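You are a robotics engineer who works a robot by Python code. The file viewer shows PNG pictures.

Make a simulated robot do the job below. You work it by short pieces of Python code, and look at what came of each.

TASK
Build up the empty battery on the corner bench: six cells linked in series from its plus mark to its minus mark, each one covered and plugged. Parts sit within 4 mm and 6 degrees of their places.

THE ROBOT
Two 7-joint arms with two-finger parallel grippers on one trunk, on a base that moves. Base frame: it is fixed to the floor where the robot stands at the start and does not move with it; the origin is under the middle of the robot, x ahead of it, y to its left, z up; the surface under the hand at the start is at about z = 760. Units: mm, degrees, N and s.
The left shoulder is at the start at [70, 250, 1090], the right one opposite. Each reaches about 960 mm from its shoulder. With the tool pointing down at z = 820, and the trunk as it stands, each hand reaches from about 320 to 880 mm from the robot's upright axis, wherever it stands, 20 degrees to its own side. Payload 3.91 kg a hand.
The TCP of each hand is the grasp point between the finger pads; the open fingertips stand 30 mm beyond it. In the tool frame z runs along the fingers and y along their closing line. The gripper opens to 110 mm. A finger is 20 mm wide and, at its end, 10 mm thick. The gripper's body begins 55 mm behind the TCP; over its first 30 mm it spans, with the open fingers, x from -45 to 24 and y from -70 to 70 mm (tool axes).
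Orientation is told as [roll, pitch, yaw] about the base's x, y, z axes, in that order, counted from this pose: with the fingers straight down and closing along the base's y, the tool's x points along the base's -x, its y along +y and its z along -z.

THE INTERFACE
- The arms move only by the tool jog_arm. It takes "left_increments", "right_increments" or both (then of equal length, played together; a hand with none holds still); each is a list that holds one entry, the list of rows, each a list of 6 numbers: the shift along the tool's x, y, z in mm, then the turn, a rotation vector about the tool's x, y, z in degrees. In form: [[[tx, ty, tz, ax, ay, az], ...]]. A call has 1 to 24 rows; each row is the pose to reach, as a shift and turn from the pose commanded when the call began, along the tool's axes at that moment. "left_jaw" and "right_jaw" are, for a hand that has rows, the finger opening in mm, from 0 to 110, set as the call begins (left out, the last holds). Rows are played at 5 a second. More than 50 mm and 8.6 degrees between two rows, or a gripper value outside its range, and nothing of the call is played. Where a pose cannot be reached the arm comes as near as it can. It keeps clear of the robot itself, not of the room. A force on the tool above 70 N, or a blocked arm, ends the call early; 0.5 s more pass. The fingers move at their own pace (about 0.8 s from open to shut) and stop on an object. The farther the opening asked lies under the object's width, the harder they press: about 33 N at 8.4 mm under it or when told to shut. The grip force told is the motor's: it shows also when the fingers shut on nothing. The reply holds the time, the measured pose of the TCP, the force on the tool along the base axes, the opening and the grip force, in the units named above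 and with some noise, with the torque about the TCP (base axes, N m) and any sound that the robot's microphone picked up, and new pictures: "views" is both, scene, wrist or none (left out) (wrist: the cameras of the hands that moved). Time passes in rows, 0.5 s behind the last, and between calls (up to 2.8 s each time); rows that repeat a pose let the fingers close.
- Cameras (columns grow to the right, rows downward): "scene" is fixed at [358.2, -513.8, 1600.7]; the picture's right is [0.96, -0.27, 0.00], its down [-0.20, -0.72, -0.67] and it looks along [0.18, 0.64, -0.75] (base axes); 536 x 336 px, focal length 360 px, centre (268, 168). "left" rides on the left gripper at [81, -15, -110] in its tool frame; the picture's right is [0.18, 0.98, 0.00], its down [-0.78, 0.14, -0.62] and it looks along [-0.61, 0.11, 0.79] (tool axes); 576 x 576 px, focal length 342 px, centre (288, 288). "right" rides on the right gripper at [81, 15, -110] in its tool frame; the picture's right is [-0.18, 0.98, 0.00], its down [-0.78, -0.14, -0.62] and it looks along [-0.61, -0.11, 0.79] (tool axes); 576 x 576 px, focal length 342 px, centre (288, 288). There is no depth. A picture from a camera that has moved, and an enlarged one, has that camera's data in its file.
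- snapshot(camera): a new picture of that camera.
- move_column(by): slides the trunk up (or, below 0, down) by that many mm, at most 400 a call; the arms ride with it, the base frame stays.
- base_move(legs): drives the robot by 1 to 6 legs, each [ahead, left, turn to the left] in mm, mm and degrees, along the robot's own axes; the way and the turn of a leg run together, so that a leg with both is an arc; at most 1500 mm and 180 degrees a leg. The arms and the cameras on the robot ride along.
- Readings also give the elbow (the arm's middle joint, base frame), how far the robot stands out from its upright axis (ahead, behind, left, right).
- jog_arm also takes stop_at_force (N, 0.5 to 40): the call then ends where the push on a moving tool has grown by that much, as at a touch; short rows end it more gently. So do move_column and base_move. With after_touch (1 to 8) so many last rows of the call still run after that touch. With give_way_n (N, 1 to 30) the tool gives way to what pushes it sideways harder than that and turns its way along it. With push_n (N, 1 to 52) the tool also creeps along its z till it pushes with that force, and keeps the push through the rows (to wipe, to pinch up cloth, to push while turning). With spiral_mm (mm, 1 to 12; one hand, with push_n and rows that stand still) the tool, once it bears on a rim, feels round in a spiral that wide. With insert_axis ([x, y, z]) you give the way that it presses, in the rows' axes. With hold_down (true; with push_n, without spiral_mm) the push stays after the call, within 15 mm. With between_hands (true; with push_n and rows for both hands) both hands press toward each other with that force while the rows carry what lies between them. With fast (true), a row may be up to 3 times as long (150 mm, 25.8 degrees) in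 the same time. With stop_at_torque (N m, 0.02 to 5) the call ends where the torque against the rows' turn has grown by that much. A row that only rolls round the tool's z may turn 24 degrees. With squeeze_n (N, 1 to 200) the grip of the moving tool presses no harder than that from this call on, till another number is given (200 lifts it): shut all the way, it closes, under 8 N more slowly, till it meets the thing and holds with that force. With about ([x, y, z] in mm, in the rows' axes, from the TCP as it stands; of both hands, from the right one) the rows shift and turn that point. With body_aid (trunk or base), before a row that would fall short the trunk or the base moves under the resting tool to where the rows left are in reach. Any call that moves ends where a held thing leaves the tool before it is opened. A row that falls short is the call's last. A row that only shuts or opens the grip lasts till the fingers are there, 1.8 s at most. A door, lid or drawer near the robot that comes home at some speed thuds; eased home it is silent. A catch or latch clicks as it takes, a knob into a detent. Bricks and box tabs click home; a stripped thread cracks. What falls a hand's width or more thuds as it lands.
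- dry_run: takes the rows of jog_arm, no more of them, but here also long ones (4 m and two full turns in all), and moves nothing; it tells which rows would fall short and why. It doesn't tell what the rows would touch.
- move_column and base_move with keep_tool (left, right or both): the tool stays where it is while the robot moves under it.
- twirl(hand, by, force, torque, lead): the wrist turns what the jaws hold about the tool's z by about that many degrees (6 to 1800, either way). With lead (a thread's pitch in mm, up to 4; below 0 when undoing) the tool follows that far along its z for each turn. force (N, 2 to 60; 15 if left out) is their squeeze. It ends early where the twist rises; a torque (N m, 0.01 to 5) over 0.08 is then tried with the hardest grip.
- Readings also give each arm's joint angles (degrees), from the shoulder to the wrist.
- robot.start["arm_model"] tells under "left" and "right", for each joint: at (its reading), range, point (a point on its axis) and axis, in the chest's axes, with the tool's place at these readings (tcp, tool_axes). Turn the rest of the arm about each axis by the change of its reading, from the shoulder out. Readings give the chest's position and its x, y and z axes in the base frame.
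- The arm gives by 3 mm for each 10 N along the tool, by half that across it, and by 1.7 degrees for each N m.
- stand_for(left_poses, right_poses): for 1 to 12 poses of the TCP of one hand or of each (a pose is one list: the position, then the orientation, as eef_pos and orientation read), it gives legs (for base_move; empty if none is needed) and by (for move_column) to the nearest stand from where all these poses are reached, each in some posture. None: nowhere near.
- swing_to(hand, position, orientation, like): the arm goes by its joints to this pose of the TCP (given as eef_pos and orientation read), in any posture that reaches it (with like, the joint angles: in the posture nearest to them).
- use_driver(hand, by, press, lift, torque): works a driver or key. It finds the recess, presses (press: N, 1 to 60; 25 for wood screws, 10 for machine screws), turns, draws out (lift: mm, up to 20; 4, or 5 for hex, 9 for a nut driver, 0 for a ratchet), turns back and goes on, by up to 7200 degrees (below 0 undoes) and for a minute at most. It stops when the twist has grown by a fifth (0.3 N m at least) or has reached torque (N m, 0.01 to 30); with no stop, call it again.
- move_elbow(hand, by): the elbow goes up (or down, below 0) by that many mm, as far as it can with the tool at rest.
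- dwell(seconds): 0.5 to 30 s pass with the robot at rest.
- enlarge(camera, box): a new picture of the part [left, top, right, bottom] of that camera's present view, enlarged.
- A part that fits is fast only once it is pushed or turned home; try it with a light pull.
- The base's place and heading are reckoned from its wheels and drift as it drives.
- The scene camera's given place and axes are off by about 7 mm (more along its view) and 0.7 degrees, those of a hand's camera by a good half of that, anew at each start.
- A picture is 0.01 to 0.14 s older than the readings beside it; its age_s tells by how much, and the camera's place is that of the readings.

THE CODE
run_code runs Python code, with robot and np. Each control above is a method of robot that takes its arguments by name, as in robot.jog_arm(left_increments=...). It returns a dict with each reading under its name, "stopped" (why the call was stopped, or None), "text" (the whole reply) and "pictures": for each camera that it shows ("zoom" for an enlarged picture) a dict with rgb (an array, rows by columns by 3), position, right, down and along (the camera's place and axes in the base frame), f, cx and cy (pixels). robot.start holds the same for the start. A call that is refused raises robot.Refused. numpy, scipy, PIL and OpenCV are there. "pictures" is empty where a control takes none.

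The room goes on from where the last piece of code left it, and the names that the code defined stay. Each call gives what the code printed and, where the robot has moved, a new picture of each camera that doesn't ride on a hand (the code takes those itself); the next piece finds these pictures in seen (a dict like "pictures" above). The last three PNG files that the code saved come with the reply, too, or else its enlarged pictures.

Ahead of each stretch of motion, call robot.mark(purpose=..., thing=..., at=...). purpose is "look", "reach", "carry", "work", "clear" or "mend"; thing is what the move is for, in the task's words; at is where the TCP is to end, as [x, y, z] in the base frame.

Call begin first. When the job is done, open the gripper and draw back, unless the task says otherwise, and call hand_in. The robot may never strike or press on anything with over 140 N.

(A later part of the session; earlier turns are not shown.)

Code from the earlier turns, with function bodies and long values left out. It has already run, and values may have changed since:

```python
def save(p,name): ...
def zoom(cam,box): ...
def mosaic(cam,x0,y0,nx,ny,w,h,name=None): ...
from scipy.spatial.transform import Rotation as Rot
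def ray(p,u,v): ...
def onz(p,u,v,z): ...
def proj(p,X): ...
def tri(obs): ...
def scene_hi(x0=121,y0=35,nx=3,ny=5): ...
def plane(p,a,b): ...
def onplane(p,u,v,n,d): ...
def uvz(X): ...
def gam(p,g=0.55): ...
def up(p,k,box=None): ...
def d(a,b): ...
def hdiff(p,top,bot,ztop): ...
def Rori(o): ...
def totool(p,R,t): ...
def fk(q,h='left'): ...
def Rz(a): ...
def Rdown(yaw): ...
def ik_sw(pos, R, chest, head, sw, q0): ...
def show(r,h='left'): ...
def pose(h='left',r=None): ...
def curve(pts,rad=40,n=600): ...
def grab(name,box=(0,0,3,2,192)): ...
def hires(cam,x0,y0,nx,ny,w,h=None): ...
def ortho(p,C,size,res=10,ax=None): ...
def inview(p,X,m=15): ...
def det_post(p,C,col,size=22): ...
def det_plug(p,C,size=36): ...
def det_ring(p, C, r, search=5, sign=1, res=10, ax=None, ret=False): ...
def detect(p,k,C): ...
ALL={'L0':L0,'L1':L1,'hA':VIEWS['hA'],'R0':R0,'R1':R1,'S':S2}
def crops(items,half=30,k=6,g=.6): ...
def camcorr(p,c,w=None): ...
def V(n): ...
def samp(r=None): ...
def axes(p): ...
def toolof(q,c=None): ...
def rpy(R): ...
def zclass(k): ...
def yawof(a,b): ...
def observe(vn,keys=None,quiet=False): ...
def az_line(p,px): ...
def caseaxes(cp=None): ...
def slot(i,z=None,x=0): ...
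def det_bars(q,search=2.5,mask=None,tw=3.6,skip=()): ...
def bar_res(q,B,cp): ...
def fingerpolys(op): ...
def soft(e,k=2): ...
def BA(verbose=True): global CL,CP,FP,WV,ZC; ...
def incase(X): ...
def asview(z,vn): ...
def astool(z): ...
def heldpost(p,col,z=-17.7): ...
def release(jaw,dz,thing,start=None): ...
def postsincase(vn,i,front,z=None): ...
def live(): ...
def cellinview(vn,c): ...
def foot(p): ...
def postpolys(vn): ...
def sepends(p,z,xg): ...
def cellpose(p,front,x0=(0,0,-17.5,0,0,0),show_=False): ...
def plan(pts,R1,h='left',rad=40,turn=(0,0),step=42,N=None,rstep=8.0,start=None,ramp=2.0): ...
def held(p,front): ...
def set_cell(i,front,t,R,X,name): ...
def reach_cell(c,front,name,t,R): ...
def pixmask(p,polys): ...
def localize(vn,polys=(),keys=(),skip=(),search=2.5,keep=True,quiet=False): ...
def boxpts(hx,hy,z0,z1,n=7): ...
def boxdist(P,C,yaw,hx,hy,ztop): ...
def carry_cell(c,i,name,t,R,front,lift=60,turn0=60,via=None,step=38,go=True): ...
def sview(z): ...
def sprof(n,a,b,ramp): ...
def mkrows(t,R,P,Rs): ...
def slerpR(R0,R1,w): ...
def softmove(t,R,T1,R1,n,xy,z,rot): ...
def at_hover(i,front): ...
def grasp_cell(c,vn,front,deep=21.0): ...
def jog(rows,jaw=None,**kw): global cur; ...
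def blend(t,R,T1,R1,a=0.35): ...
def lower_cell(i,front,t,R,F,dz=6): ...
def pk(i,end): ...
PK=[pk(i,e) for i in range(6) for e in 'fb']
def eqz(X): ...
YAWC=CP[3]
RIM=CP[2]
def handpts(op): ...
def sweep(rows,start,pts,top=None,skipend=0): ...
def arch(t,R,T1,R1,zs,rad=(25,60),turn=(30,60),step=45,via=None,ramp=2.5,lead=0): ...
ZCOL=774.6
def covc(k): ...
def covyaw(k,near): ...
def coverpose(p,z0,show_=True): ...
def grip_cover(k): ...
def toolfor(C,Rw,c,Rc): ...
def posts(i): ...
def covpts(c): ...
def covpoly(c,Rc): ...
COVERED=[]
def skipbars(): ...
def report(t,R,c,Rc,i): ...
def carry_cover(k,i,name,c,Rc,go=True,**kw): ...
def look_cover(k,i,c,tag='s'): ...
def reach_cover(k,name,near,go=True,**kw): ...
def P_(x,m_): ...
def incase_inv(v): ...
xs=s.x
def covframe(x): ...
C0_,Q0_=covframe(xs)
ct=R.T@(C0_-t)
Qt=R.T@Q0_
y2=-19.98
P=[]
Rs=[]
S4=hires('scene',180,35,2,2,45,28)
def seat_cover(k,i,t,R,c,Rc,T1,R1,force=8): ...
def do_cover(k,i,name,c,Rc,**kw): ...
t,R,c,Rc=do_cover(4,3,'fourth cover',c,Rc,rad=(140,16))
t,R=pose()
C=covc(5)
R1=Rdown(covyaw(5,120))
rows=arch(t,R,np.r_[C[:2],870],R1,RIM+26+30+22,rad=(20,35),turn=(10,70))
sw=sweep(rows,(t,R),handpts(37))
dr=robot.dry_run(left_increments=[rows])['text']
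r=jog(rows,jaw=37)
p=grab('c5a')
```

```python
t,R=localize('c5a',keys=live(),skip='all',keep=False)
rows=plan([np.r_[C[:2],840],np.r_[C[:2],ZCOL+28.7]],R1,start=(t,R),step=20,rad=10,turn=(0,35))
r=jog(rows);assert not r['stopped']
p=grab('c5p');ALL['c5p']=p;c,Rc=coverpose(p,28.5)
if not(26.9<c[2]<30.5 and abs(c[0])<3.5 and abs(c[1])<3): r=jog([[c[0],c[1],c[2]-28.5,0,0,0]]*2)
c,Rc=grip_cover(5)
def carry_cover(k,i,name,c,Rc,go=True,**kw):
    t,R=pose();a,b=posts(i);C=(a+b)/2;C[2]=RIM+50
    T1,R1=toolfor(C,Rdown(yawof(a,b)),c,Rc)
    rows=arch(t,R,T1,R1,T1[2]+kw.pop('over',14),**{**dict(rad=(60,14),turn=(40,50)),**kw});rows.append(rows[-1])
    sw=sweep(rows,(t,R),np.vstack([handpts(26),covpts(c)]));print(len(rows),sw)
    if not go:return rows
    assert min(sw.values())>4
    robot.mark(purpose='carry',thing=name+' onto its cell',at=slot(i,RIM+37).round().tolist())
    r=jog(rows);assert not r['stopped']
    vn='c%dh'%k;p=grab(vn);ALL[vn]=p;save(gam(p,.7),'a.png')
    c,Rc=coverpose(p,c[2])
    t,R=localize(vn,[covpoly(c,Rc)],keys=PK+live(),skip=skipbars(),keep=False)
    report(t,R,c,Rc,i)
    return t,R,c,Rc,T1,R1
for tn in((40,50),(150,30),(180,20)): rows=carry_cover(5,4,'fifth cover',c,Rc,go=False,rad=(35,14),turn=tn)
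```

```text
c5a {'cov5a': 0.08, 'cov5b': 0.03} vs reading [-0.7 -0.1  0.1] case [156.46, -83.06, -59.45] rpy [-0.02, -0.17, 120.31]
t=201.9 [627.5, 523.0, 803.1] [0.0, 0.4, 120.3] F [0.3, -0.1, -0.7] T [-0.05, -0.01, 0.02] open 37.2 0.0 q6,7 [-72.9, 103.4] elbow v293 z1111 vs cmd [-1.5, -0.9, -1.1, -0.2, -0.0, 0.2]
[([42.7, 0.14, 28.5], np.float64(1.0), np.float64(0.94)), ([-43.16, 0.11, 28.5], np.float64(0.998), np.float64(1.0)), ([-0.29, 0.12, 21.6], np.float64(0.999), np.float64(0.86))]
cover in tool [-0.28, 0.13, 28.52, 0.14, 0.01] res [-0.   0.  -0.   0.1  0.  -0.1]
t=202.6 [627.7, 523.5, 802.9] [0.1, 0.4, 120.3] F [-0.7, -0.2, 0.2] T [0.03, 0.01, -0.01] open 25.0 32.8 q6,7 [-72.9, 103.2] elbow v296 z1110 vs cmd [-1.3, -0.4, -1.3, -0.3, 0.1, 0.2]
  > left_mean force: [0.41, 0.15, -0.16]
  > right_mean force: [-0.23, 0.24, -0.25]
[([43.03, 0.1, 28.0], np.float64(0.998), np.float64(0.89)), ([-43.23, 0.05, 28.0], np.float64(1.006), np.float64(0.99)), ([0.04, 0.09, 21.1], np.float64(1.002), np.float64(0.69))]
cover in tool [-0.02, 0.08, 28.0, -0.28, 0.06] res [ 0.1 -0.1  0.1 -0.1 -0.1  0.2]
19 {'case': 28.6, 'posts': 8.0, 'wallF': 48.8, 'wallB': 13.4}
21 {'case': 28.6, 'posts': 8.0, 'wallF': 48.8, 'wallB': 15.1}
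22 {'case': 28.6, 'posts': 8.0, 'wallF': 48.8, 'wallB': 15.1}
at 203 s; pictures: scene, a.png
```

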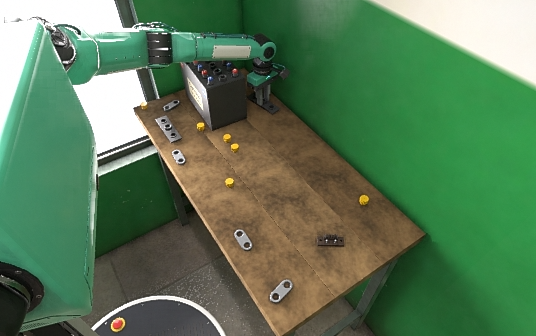

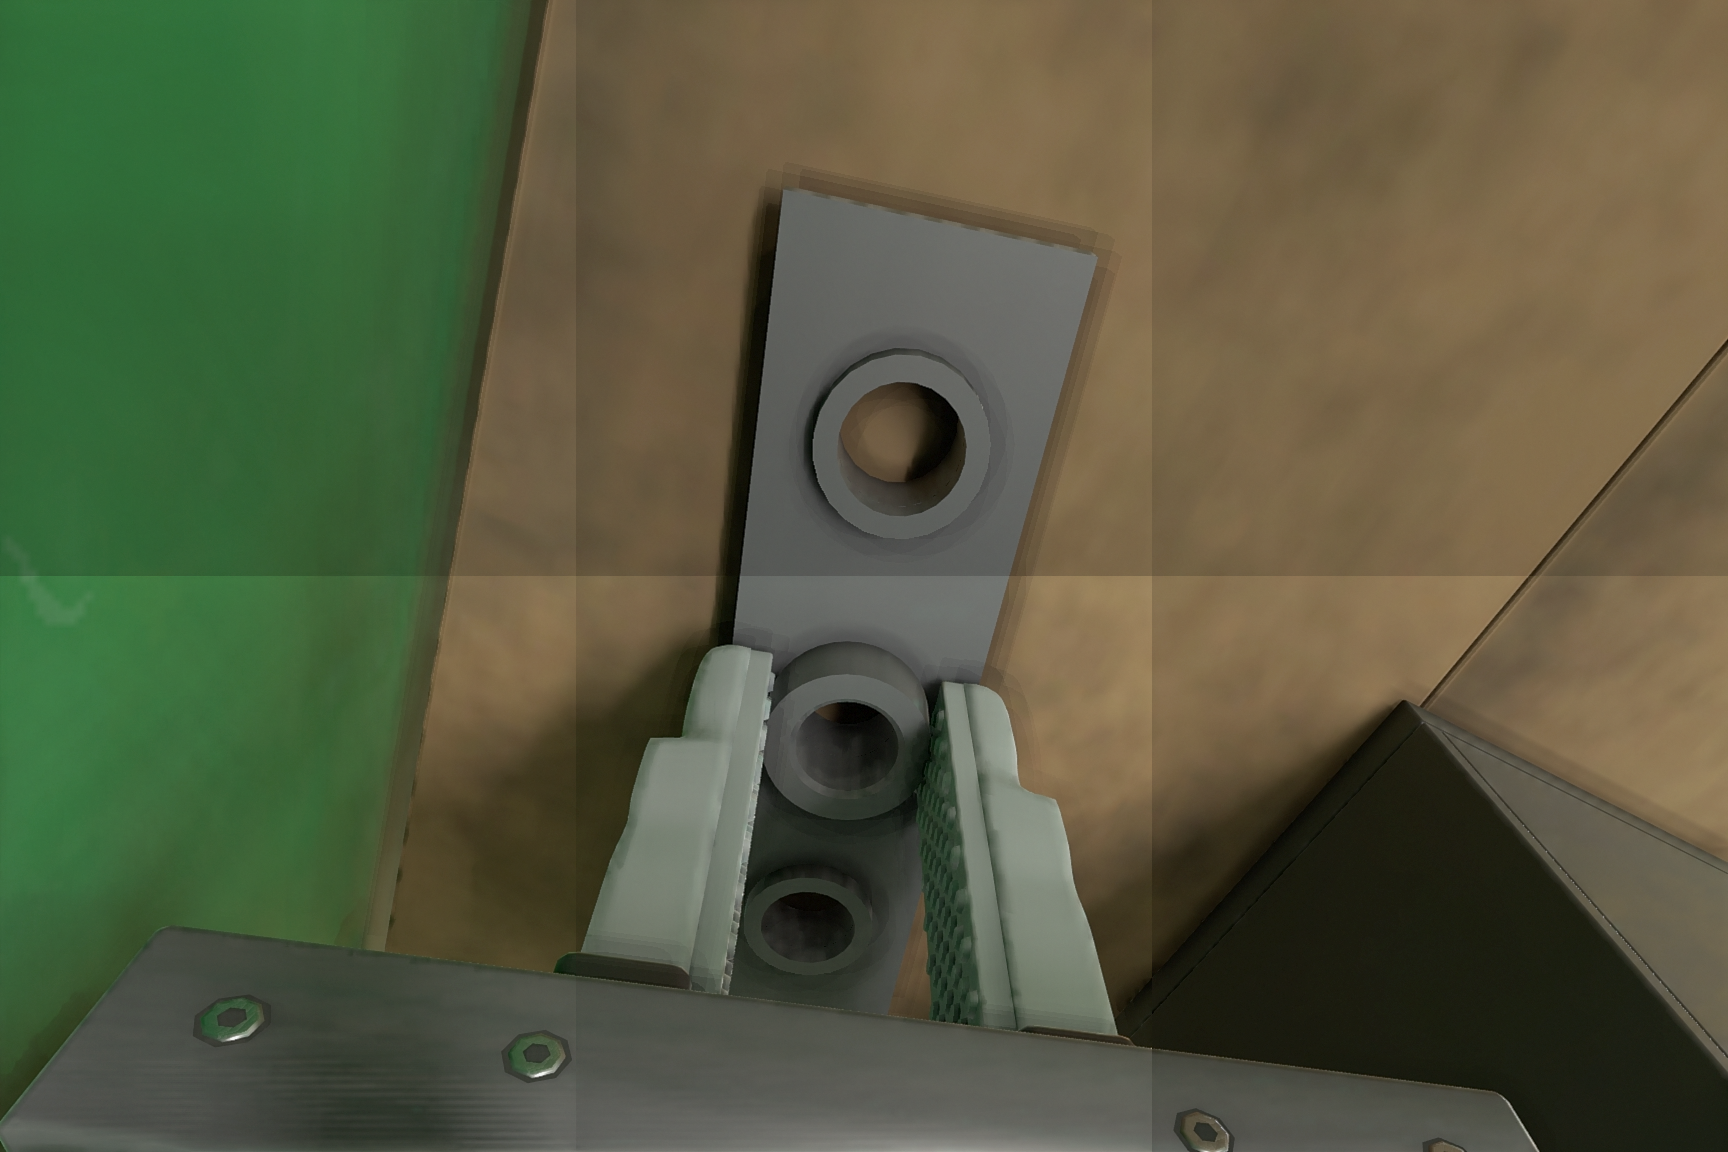

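```python
print(pose())
t,R,c,Rc=do_cover(5,4,'fifth cover',c,Rc,rad=(35,14),turn=(150,30))
```

```text
(array([627.7, 523.5, 802.9]), array([[ 0.5, -0.9,  0. ],
       [-0.9, -0.5, -0. ],
       [ 0. ,  0. , -1. ]]))
21 {'case': 28.6, 'posts': 8.0, 'wallF': 48.8, 'wallB': 15.1}
t=207.0 [440.0, 622.0, 1009.1] [0.1, 0.4, 14.9] F [-0.6, 0.6, -0.7] T [-0.02, 0.0, 0.0] open 25.0 32.8 q6,7 [-70.7, -3.5] elbow v434 z1319 vs cmd [-1.4, -0.5, 0.1, -0.2, 0.2, -0.0]
[([43.03, 0.13, 28.0], np.float64(0.999), np.float64(0.88)), ([-43.2, 0.07, 28.0], np.float64(1.004), np.float64(0.99)), ([0.05, 0.13, 21.1], np.float64(1.0), np.float64(0.68))]
cover in tool [-0.02, 0.11, 28.03, -0.27, 0.06] res [ 0.1 -0.1  0.1 -0.1 -0.2  0.2]
c5h {'bars': (12, 0.05), 'p1f+': 0.07, 'p1b-': 0.13, 'p2f-': 0.1, 'p2b+': 0.07, 'p3f+': 0.07, 'p5f+': 0.07} vs reading [ 0.3  0.7 -0.7] case [0.12, 60.26, 78.93] rpy [0.14, 0.43, 15.0]
holes vs posts [[0.32, 0.27, 24.79], [0.36, 0.13, 24.57]] cover vs slot [-0.07, 0.5, 50.9] rpy [0.14, 0.16, 14.94]
t=209.3 [440.4, 622.5, 976.4] [0.1, 0.4, 15.0] F [-0.3, -0.7, -0.5] T [-0.02, 0.04, -0.01] open 25.0 32.8 q6,7 [-67.6, -3.6] elbow v432 z1307 vs cmd [-1.1, 0.2, -1.8, -0.1, 0.4, 0.1]
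c5m {'bars': (13, 0.03), 'p1b-': 0.08, 'p2f-': 0.04, 'p2b+': 0.0, 'p3f+': 0.03, 'p5f+': 0.01} vs reading [ 0.3 -0.3  0.5] case [0.37, 59.69, 47.49] rpy [0.17, 0.42, 15.09]
[([43.05, 0.16, 28.03], np.float64(1.0), np.float64(0.77)), ([-43.01, -0.04, 28.03], np.float64(0.986), np.float64(0.48)), ([0.04, 0.15, 21.13], np.float64(1.0), np.float64(0.66))]
cover in tool [0.05, 0.09, 28.01, -0.05, 0.13] res [ 0.2  0.   0.3  0.  -0.5 -0.1]
holes vs posts [[0.58, -0.35, -6.66], [0.62, -0.36, -6.87]] cover vs slot [0.19, -0.06, 19.46] rpy [0.17, 0.15, 15.03]
t=210.8 [440.1, 622.8, 966.4] [0.0, 0.0, 14.6] F [1.4, -1.0, 6.0] T [0.04, 0.1, 0.01] open 25.0 32.7 q6,7 [-66.2, -4.6] elbow v429 z1304 vs cmd [-1.1, 0.4, 2.2, 0.0, 0.2, -0.1]
[([38.99, 0.8, 28.03], np.float64(0.968), np.float64(0.92)), ([-42.59, 0.4, 28.03], np.float64(0.952), np.float64(0.41)), ([0.0, 0.13, 21.13], np.float64(0.998), np.float64(0.66))]
cover in tool [-6.31, 1.19, 36.45, -0.72, 0.41] res [-0.1 -4.9 -1.2 -1.8  1.1  8. ]
c5s {'bars': (12, 0.02), 'p1b-': 0.11, 'p2f-': 0.08, 'p3f+': 0.03, 'p4f-': 0.03, 'p5f+': 0.03} vs reading [0.3 0.1 0.3] case [0.22, 60.48, 37.31] rpy [0.03, 0.05, 14.65]
holes vs posts [[6.9, 2.03, -25.89], [6.93, 0.83, -24.86]] cover vs slot [6.51, 1.73, 0.85] rpy [0.03, -0.67, 14.24]
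at 211 s; pictures: scene, b.png, a.png
```

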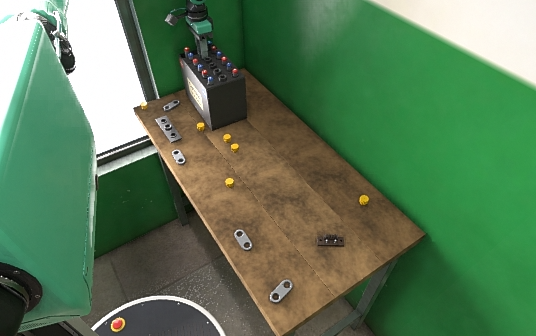

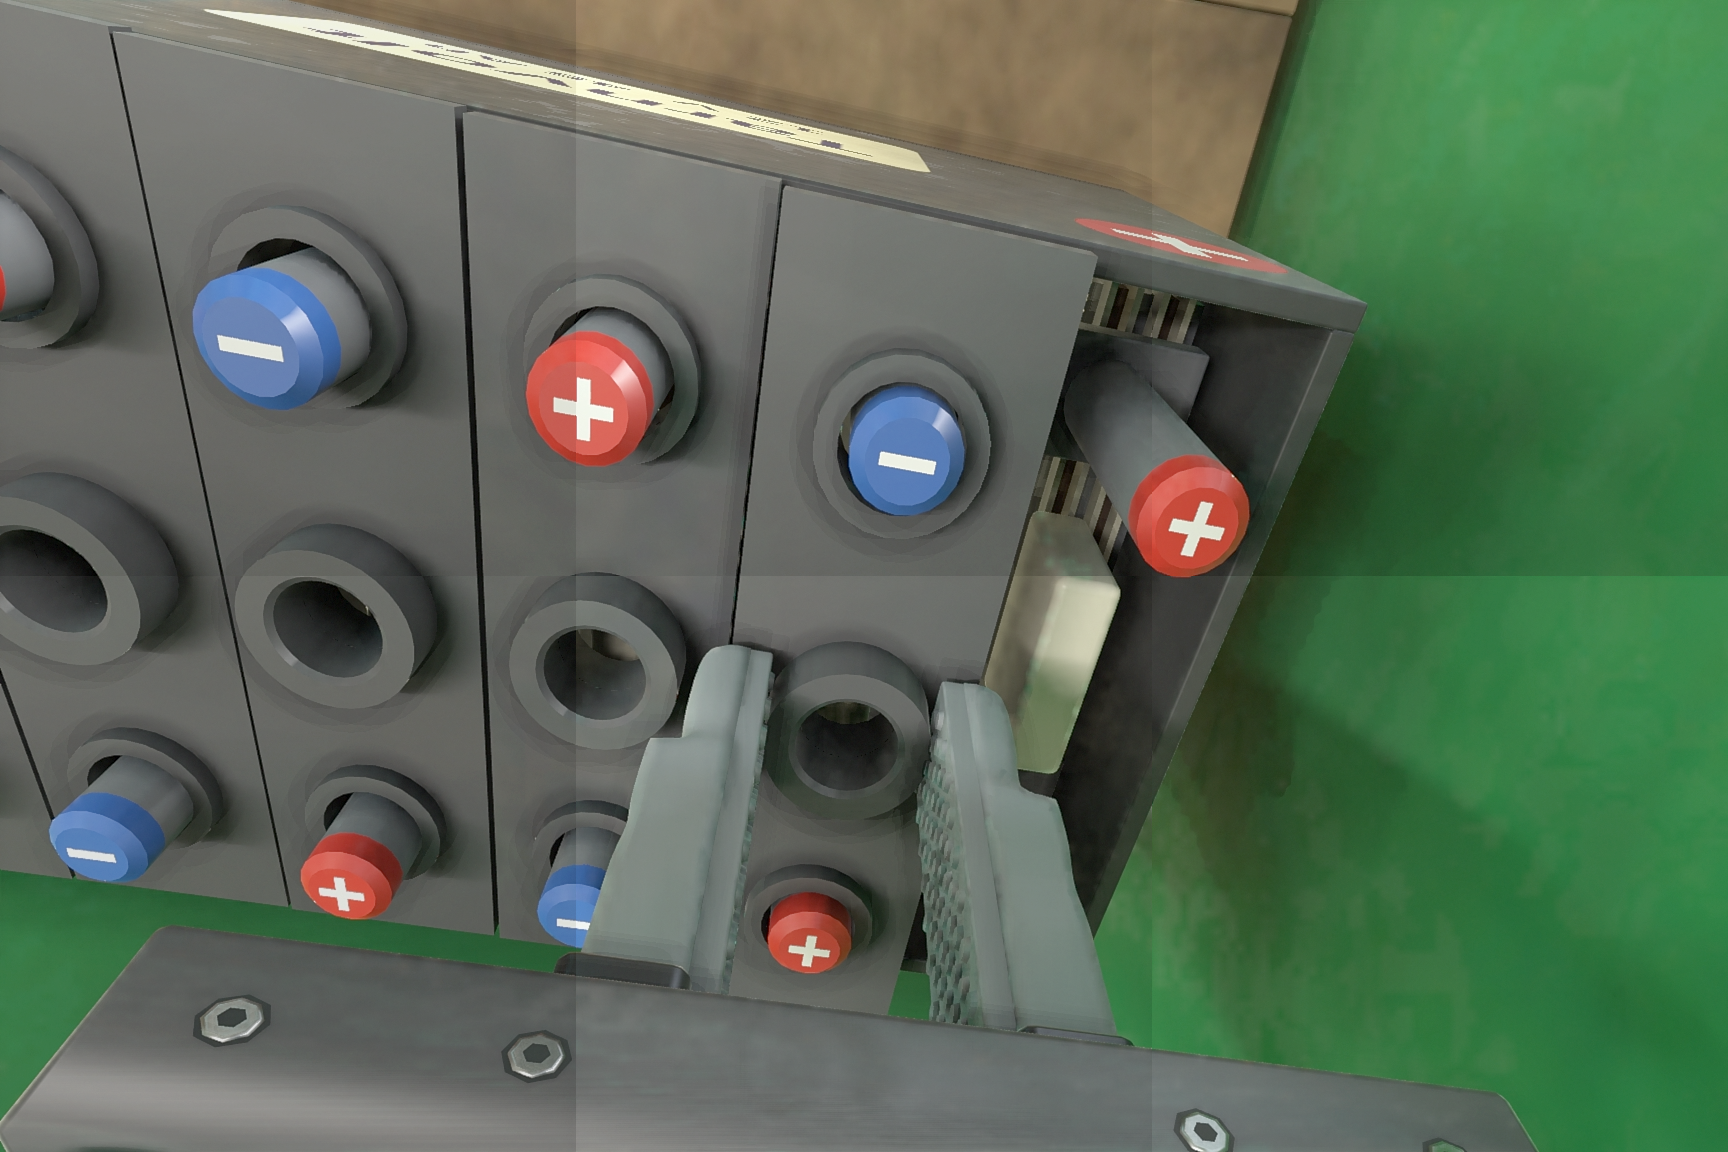

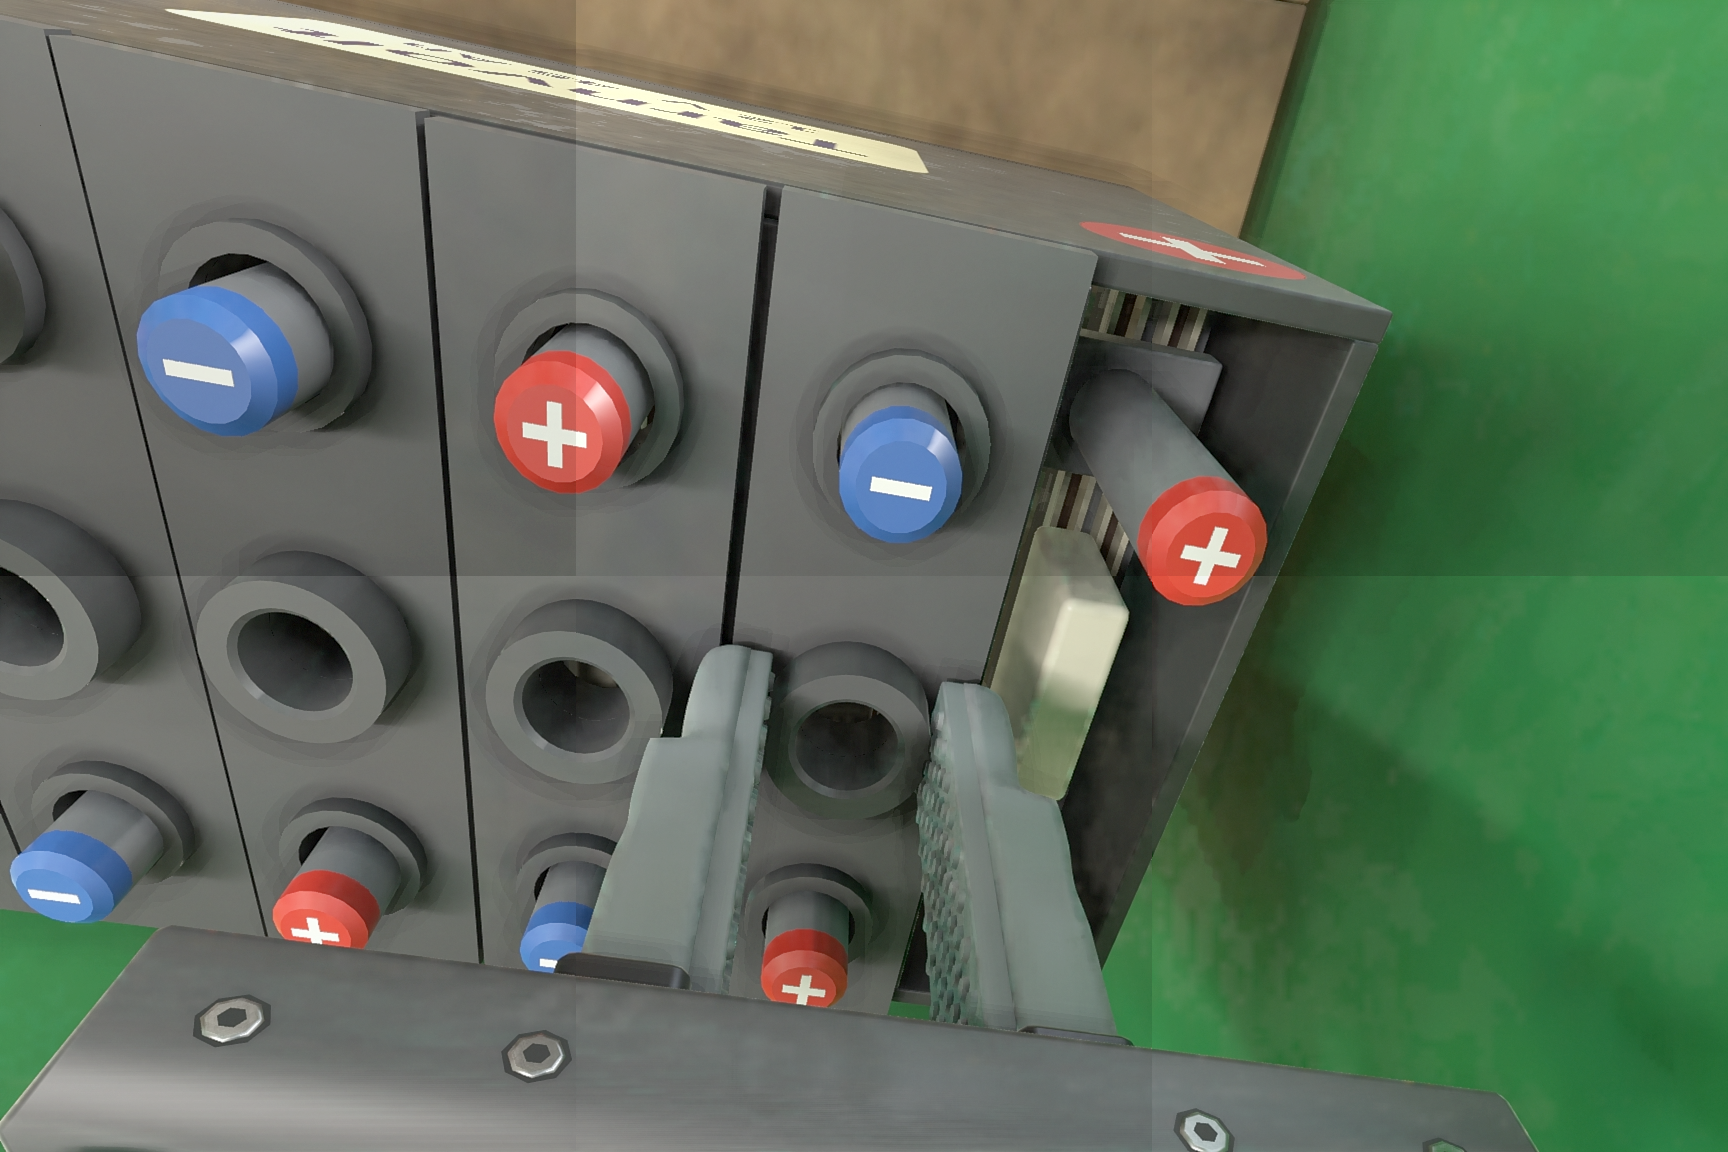

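```python
release(29.5,34,'fifth cover');COVERED.append(4)
import inspect
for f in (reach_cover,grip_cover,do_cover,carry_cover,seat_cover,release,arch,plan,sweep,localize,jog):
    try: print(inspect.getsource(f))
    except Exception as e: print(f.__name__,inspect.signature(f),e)
reach_cover(3,'sixth cover',-70,False)
```

```text
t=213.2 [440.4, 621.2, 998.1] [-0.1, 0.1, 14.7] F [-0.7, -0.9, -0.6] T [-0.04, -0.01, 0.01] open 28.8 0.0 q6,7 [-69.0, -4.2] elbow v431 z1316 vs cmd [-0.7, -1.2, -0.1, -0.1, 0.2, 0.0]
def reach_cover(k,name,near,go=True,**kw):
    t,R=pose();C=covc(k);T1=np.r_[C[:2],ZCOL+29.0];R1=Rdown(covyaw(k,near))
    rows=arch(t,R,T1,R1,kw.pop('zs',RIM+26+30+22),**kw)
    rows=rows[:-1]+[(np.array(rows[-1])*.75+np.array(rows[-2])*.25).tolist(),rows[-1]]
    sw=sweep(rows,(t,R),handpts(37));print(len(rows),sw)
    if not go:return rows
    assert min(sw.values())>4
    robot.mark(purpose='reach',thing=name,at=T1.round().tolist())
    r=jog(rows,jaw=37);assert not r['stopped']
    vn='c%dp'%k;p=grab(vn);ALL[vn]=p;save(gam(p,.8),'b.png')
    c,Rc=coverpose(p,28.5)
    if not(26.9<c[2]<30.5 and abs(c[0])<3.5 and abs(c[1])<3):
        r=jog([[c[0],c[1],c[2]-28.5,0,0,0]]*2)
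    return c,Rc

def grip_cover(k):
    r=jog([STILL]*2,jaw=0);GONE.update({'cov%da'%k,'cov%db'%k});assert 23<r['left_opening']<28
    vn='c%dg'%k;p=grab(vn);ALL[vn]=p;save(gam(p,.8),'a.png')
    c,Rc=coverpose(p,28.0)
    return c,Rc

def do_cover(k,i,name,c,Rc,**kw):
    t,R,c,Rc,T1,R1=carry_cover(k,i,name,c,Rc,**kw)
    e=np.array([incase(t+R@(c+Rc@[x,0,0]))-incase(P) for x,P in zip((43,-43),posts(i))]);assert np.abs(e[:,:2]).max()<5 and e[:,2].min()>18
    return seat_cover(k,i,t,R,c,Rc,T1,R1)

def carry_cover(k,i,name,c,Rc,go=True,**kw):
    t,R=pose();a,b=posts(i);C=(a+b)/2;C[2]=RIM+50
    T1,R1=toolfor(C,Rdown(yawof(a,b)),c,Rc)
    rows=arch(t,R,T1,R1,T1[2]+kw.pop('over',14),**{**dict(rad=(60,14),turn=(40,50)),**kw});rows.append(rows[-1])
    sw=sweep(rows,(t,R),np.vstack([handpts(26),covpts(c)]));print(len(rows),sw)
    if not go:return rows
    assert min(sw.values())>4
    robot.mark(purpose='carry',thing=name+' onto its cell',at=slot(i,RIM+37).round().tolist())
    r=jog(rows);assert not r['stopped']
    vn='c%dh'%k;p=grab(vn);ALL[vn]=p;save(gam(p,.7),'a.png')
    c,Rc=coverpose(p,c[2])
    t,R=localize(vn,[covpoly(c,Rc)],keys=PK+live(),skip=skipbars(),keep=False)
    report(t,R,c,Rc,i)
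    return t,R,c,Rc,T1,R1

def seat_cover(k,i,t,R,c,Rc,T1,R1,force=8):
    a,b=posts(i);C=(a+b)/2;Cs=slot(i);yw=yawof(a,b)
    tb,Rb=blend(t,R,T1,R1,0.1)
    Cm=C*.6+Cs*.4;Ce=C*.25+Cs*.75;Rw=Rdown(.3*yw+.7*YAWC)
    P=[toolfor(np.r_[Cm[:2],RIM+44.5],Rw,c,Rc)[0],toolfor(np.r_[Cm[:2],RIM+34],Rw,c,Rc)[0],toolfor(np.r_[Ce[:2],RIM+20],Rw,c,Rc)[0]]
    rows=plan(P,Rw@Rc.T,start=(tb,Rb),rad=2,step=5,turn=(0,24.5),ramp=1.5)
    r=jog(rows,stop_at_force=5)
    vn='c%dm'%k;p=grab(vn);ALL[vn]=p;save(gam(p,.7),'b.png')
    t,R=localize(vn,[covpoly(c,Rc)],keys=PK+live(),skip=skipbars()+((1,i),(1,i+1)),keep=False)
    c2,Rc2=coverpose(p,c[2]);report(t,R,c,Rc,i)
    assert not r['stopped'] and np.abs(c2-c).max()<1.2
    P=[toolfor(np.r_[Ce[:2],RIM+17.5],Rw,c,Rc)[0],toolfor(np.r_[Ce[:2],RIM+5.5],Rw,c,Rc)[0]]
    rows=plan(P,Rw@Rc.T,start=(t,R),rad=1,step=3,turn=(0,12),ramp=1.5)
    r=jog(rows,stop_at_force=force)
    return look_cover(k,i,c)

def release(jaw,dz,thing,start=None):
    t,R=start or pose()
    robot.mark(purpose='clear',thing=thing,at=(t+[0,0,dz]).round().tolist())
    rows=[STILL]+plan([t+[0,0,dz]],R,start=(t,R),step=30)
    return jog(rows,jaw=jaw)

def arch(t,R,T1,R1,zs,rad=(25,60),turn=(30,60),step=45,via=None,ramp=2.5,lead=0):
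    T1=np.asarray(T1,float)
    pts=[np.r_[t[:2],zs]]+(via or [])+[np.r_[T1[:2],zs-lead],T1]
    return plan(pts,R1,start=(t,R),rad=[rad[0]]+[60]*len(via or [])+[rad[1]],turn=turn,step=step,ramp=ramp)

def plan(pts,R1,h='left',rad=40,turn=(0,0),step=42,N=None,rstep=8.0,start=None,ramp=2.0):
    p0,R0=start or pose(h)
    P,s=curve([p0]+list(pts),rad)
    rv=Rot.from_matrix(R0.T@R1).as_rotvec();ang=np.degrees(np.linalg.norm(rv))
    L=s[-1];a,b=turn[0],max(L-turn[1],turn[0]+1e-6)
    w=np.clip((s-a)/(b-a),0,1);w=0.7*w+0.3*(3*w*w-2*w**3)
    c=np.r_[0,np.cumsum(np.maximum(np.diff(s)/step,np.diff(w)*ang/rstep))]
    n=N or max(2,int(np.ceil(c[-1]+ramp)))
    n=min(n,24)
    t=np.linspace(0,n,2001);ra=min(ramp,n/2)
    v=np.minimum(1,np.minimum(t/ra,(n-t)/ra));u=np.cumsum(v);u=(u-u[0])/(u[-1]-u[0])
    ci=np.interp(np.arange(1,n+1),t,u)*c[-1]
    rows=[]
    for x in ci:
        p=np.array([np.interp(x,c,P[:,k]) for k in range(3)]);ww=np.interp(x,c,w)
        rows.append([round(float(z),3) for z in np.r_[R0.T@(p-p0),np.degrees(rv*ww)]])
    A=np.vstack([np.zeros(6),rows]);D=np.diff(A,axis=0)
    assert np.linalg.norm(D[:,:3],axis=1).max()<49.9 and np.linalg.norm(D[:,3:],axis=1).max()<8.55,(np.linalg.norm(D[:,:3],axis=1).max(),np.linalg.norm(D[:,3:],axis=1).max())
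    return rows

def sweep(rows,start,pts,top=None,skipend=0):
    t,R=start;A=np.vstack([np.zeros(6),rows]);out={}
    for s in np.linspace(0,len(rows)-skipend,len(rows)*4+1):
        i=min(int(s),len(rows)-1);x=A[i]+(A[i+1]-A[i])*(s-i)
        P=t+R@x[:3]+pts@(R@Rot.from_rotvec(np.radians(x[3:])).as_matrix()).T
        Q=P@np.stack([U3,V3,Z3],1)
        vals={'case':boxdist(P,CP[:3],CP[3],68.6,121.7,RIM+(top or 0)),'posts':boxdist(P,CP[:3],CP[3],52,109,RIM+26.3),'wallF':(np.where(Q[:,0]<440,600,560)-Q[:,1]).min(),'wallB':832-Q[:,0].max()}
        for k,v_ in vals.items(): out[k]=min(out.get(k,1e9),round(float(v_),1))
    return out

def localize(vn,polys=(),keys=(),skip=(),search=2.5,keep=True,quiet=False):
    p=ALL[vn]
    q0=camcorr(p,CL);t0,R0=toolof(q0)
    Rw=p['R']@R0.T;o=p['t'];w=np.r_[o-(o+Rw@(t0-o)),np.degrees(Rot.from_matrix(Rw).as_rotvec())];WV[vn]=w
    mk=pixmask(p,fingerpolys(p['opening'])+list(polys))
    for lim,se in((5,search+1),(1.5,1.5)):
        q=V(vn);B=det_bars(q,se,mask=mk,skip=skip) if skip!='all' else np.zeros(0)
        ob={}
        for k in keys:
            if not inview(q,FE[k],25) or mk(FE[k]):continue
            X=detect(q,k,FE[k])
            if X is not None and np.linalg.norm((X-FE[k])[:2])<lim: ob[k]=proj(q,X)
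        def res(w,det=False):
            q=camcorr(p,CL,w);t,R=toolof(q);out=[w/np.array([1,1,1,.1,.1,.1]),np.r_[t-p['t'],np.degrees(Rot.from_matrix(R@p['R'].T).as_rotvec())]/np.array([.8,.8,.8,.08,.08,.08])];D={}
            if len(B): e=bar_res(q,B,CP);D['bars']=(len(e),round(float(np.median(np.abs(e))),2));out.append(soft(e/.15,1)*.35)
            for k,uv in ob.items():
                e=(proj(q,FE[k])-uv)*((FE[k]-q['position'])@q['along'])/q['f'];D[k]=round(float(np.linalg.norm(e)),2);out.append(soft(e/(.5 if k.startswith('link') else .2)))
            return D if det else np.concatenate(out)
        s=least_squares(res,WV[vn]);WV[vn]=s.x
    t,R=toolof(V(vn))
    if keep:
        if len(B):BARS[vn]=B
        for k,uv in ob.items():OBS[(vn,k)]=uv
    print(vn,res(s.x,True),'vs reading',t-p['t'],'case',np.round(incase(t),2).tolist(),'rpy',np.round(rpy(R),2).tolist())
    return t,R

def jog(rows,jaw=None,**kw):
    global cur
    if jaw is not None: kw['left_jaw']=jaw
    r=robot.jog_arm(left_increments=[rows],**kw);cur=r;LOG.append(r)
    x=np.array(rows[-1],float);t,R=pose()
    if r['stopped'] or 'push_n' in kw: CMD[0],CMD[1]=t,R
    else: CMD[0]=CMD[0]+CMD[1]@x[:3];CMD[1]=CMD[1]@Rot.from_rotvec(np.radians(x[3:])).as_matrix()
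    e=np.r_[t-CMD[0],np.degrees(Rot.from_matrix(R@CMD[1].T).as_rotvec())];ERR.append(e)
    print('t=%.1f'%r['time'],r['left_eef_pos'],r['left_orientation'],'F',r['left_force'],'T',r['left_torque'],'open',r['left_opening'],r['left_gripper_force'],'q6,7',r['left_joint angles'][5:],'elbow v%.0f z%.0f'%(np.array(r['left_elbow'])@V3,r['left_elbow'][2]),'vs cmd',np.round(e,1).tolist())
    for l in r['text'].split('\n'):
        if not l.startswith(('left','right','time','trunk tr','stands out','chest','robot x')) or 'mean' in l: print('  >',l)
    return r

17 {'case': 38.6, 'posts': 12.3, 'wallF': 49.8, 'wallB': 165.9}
at 213 s; pictures: scene
```

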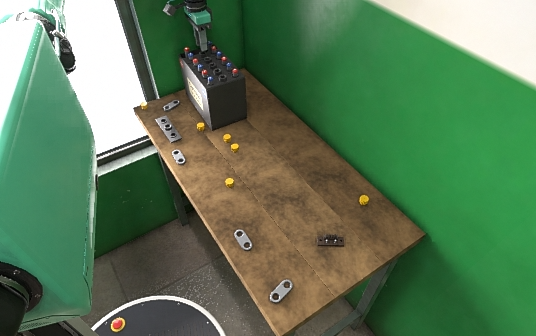

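```python
c,Rc=reach_cover(3,'sixth cover',-70,True)
```

```text
17 {'case': 38.6, 'posts': 12.3, 'wallF': 49.8, 'wallB': 165.9}
t=217.0 [276.3, 471.2, 801.8] [0.1, 0.1, -72.6] F [0.1, 0.4, 1.0] T [0.01, -0.04, -0.02] open 37.1 0.0 q6,7 [-27.8, -58.8] elbow v435 z1321 vs cmd [-1.1, -0.9, -1.0, 0.0, 0.2, 0.1]
[([42.14, -0.34, 28.5], np.float64(1.007), np.float64(0.94)), ([-44.38, -0.41, 28.5], np.float64(1.005), np.float64(0.81)), ([-1.12, -0.37, 21.6], np.float64(1.004), np.float64(0.92))]
cover in tool [-0.76, -0.42, 27.94, -0.17, 0.06] res [-0.   0.2  0.  -0.   0.1 -0.3]
at 217 s; pictures: scene, b.png
```

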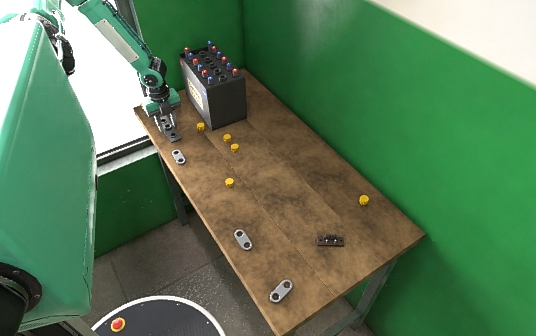

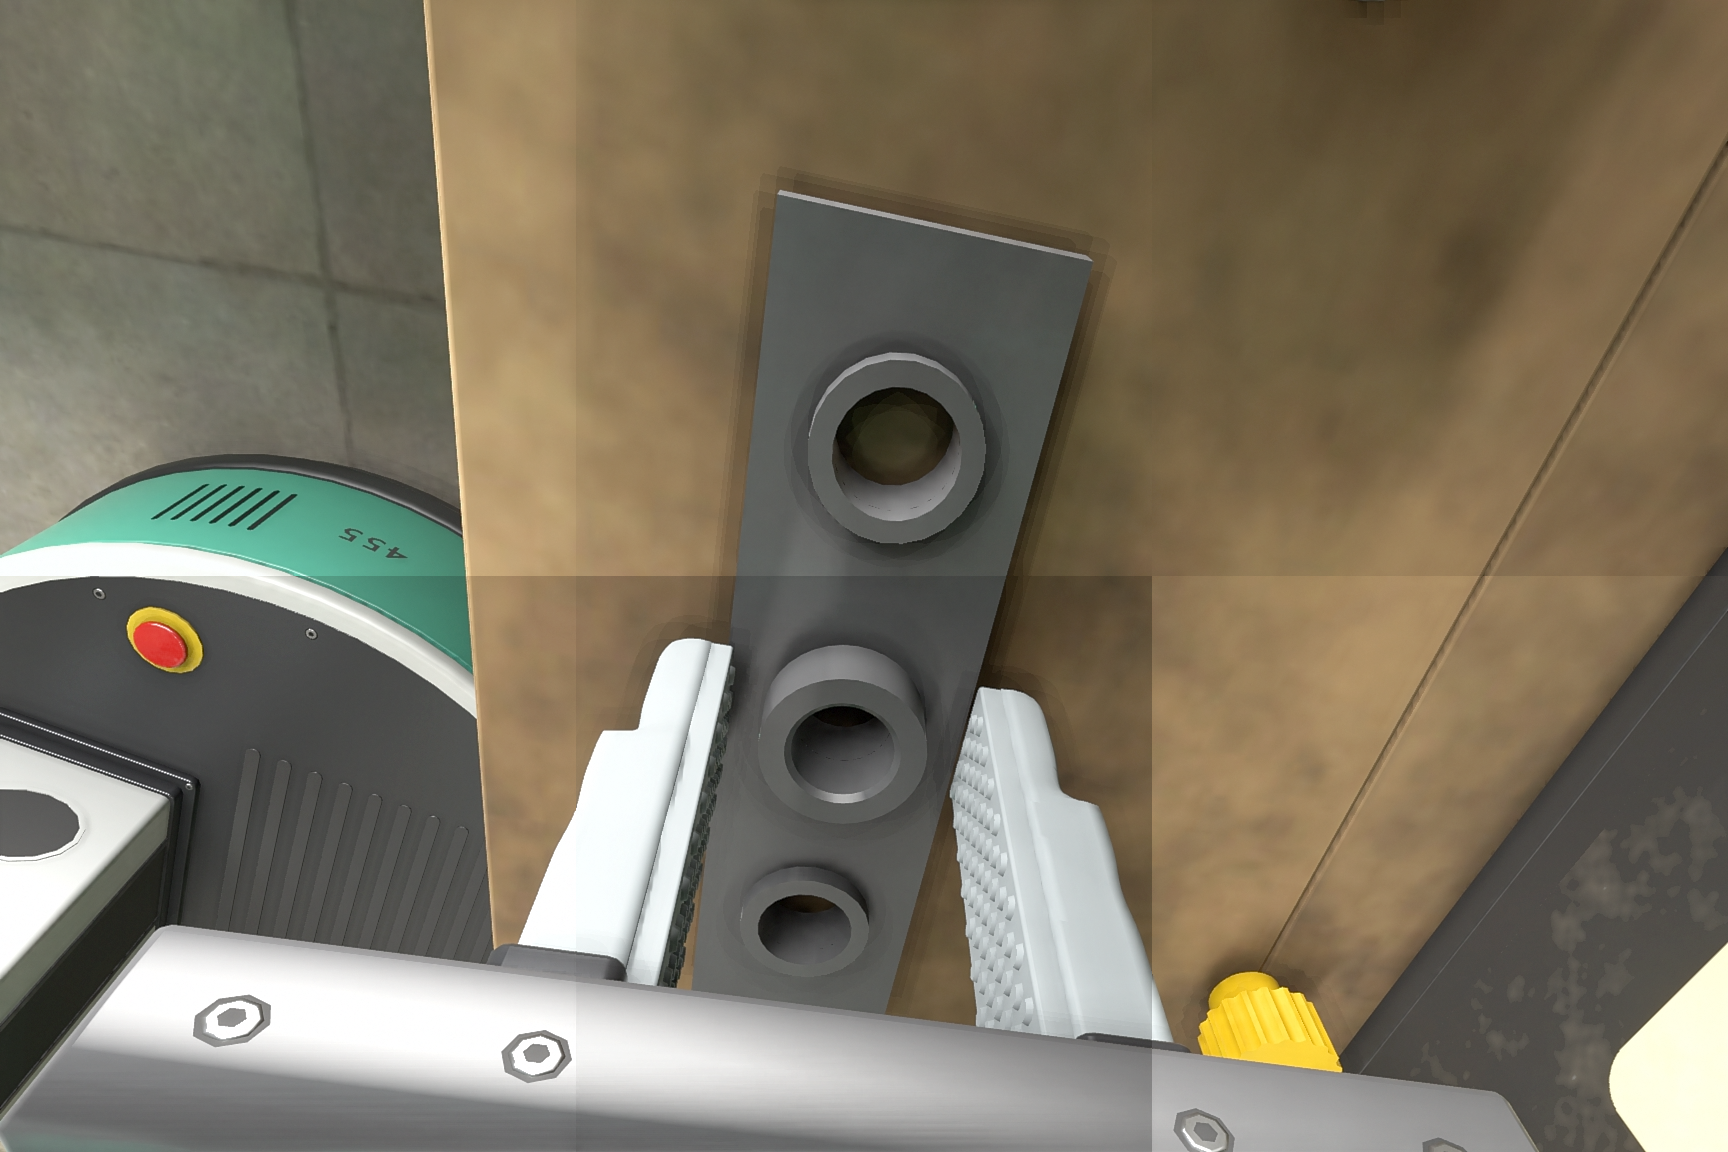

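```python
c,Rc=grip_cover(3)
carry_cover(3,5,'sixth cover',c,Rc,go=False);
carry_cover(3,5,'sixth cover',c,Rc,go=False,rad=(40,14),turn=(100,50));
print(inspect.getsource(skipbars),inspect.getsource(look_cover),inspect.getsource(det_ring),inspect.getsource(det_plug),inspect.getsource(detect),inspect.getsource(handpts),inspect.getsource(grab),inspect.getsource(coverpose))
```

```text
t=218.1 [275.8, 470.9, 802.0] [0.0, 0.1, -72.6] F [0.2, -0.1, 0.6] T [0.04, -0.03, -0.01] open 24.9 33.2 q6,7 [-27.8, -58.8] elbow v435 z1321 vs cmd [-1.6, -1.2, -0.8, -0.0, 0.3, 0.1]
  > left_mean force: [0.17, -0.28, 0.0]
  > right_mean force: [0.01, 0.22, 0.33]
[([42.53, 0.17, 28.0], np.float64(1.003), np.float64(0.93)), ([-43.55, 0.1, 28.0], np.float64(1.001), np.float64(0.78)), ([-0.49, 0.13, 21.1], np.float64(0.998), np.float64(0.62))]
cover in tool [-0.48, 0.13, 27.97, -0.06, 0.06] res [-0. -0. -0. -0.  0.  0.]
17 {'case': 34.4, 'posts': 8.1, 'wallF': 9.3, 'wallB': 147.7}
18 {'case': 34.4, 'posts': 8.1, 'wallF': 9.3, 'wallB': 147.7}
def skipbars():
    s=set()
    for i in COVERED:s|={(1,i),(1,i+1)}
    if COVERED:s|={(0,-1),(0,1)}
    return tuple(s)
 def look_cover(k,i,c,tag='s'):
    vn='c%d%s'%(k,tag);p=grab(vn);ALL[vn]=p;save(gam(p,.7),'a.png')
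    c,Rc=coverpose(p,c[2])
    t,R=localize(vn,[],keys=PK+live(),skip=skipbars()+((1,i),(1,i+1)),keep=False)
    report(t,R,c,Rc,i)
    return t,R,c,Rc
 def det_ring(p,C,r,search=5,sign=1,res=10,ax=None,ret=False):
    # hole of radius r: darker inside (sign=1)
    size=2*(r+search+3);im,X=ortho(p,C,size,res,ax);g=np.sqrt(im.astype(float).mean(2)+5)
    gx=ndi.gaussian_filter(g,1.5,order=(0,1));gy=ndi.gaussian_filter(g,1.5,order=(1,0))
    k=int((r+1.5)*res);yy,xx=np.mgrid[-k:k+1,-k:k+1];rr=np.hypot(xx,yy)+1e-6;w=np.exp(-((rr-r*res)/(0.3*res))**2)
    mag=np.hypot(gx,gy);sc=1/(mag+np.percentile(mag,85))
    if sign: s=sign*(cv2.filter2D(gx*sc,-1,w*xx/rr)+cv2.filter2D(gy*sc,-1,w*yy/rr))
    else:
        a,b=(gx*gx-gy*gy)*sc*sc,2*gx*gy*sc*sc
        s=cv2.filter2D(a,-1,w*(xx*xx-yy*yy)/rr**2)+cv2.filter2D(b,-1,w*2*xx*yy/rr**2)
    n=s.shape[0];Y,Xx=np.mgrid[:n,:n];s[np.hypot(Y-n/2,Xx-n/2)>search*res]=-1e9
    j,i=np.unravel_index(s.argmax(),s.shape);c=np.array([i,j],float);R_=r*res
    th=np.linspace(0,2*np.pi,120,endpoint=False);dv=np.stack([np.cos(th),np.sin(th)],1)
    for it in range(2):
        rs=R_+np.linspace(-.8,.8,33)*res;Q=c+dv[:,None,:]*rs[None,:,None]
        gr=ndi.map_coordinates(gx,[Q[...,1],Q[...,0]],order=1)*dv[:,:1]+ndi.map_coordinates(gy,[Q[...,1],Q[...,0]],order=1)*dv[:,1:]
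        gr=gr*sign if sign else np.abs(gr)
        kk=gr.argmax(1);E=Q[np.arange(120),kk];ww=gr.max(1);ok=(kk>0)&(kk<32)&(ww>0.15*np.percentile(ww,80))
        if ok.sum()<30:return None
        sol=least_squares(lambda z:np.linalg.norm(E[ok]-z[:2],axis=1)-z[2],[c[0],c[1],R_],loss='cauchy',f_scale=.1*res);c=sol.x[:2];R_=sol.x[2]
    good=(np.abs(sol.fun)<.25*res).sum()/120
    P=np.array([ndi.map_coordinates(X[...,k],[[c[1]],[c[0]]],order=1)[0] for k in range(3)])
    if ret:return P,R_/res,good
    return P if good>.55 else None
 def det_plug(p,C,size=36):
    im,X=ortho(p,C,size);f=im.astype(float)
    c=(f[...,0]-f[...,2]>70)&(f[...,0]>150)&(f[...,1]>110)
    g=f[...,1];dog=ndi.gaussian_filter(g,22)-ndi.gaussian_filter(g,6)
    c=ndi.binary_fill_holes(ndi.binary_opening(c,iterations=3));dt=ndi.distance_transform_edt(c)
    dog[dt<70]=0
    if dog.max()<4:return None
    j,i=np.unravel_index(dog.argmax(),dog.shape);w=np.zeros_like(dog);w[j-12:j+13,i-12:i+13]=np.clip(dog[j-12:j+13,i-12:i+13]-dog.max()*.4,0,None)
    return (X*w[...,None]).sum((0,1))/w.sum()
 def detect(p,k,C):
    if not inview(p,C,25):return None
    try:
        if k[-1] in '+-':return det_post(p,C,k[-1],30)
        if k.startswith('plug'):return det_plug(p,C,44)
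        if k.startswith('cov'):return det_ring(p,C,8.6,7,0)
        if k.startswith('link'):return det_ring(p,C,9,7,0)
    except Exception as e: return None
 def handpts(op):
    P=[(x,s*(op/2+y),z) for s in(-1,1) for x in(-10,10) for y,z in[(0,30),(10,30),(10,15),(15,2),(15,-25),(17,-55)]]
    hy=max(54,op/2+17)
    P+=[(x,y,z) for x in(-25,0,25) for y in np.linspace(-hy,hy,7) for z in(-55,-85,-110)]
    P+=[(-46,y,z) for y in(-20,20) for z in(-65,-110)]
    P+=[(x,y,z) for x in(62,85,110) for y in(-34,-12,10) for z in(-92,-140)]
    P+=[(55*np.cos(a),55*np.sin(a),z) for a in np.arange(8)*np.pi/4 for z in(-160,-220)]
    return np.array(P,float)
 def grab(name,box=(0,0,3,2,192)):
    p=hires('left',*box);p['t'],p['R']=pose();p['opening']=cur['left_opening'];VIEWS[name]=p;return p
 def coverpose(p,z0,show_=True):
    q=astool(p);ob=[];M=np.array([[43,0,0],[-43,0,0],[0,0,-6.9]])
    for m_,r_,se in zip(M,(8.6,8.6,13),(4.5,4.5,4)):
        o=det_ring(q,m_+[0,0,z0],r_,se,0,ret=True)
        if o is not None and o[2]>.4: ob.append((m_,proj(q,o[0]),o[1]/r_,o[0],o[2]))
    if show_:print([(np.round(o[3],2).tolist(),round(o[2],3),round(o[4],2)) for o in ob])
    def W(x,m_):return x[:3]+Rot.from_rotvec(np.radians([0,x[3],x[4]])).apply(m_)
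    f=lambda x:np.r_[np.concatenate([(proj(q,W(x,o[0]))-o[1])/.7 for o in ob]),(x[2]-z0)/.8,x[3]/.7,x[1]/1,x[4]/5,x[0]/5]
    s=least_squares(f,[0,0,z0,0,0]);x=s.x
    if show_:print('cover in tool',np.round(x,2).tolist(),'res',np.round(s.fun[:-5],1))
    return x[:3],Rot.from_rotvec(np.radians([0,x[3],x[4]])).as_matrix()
at 218 s; pictures: scene, a.png
```

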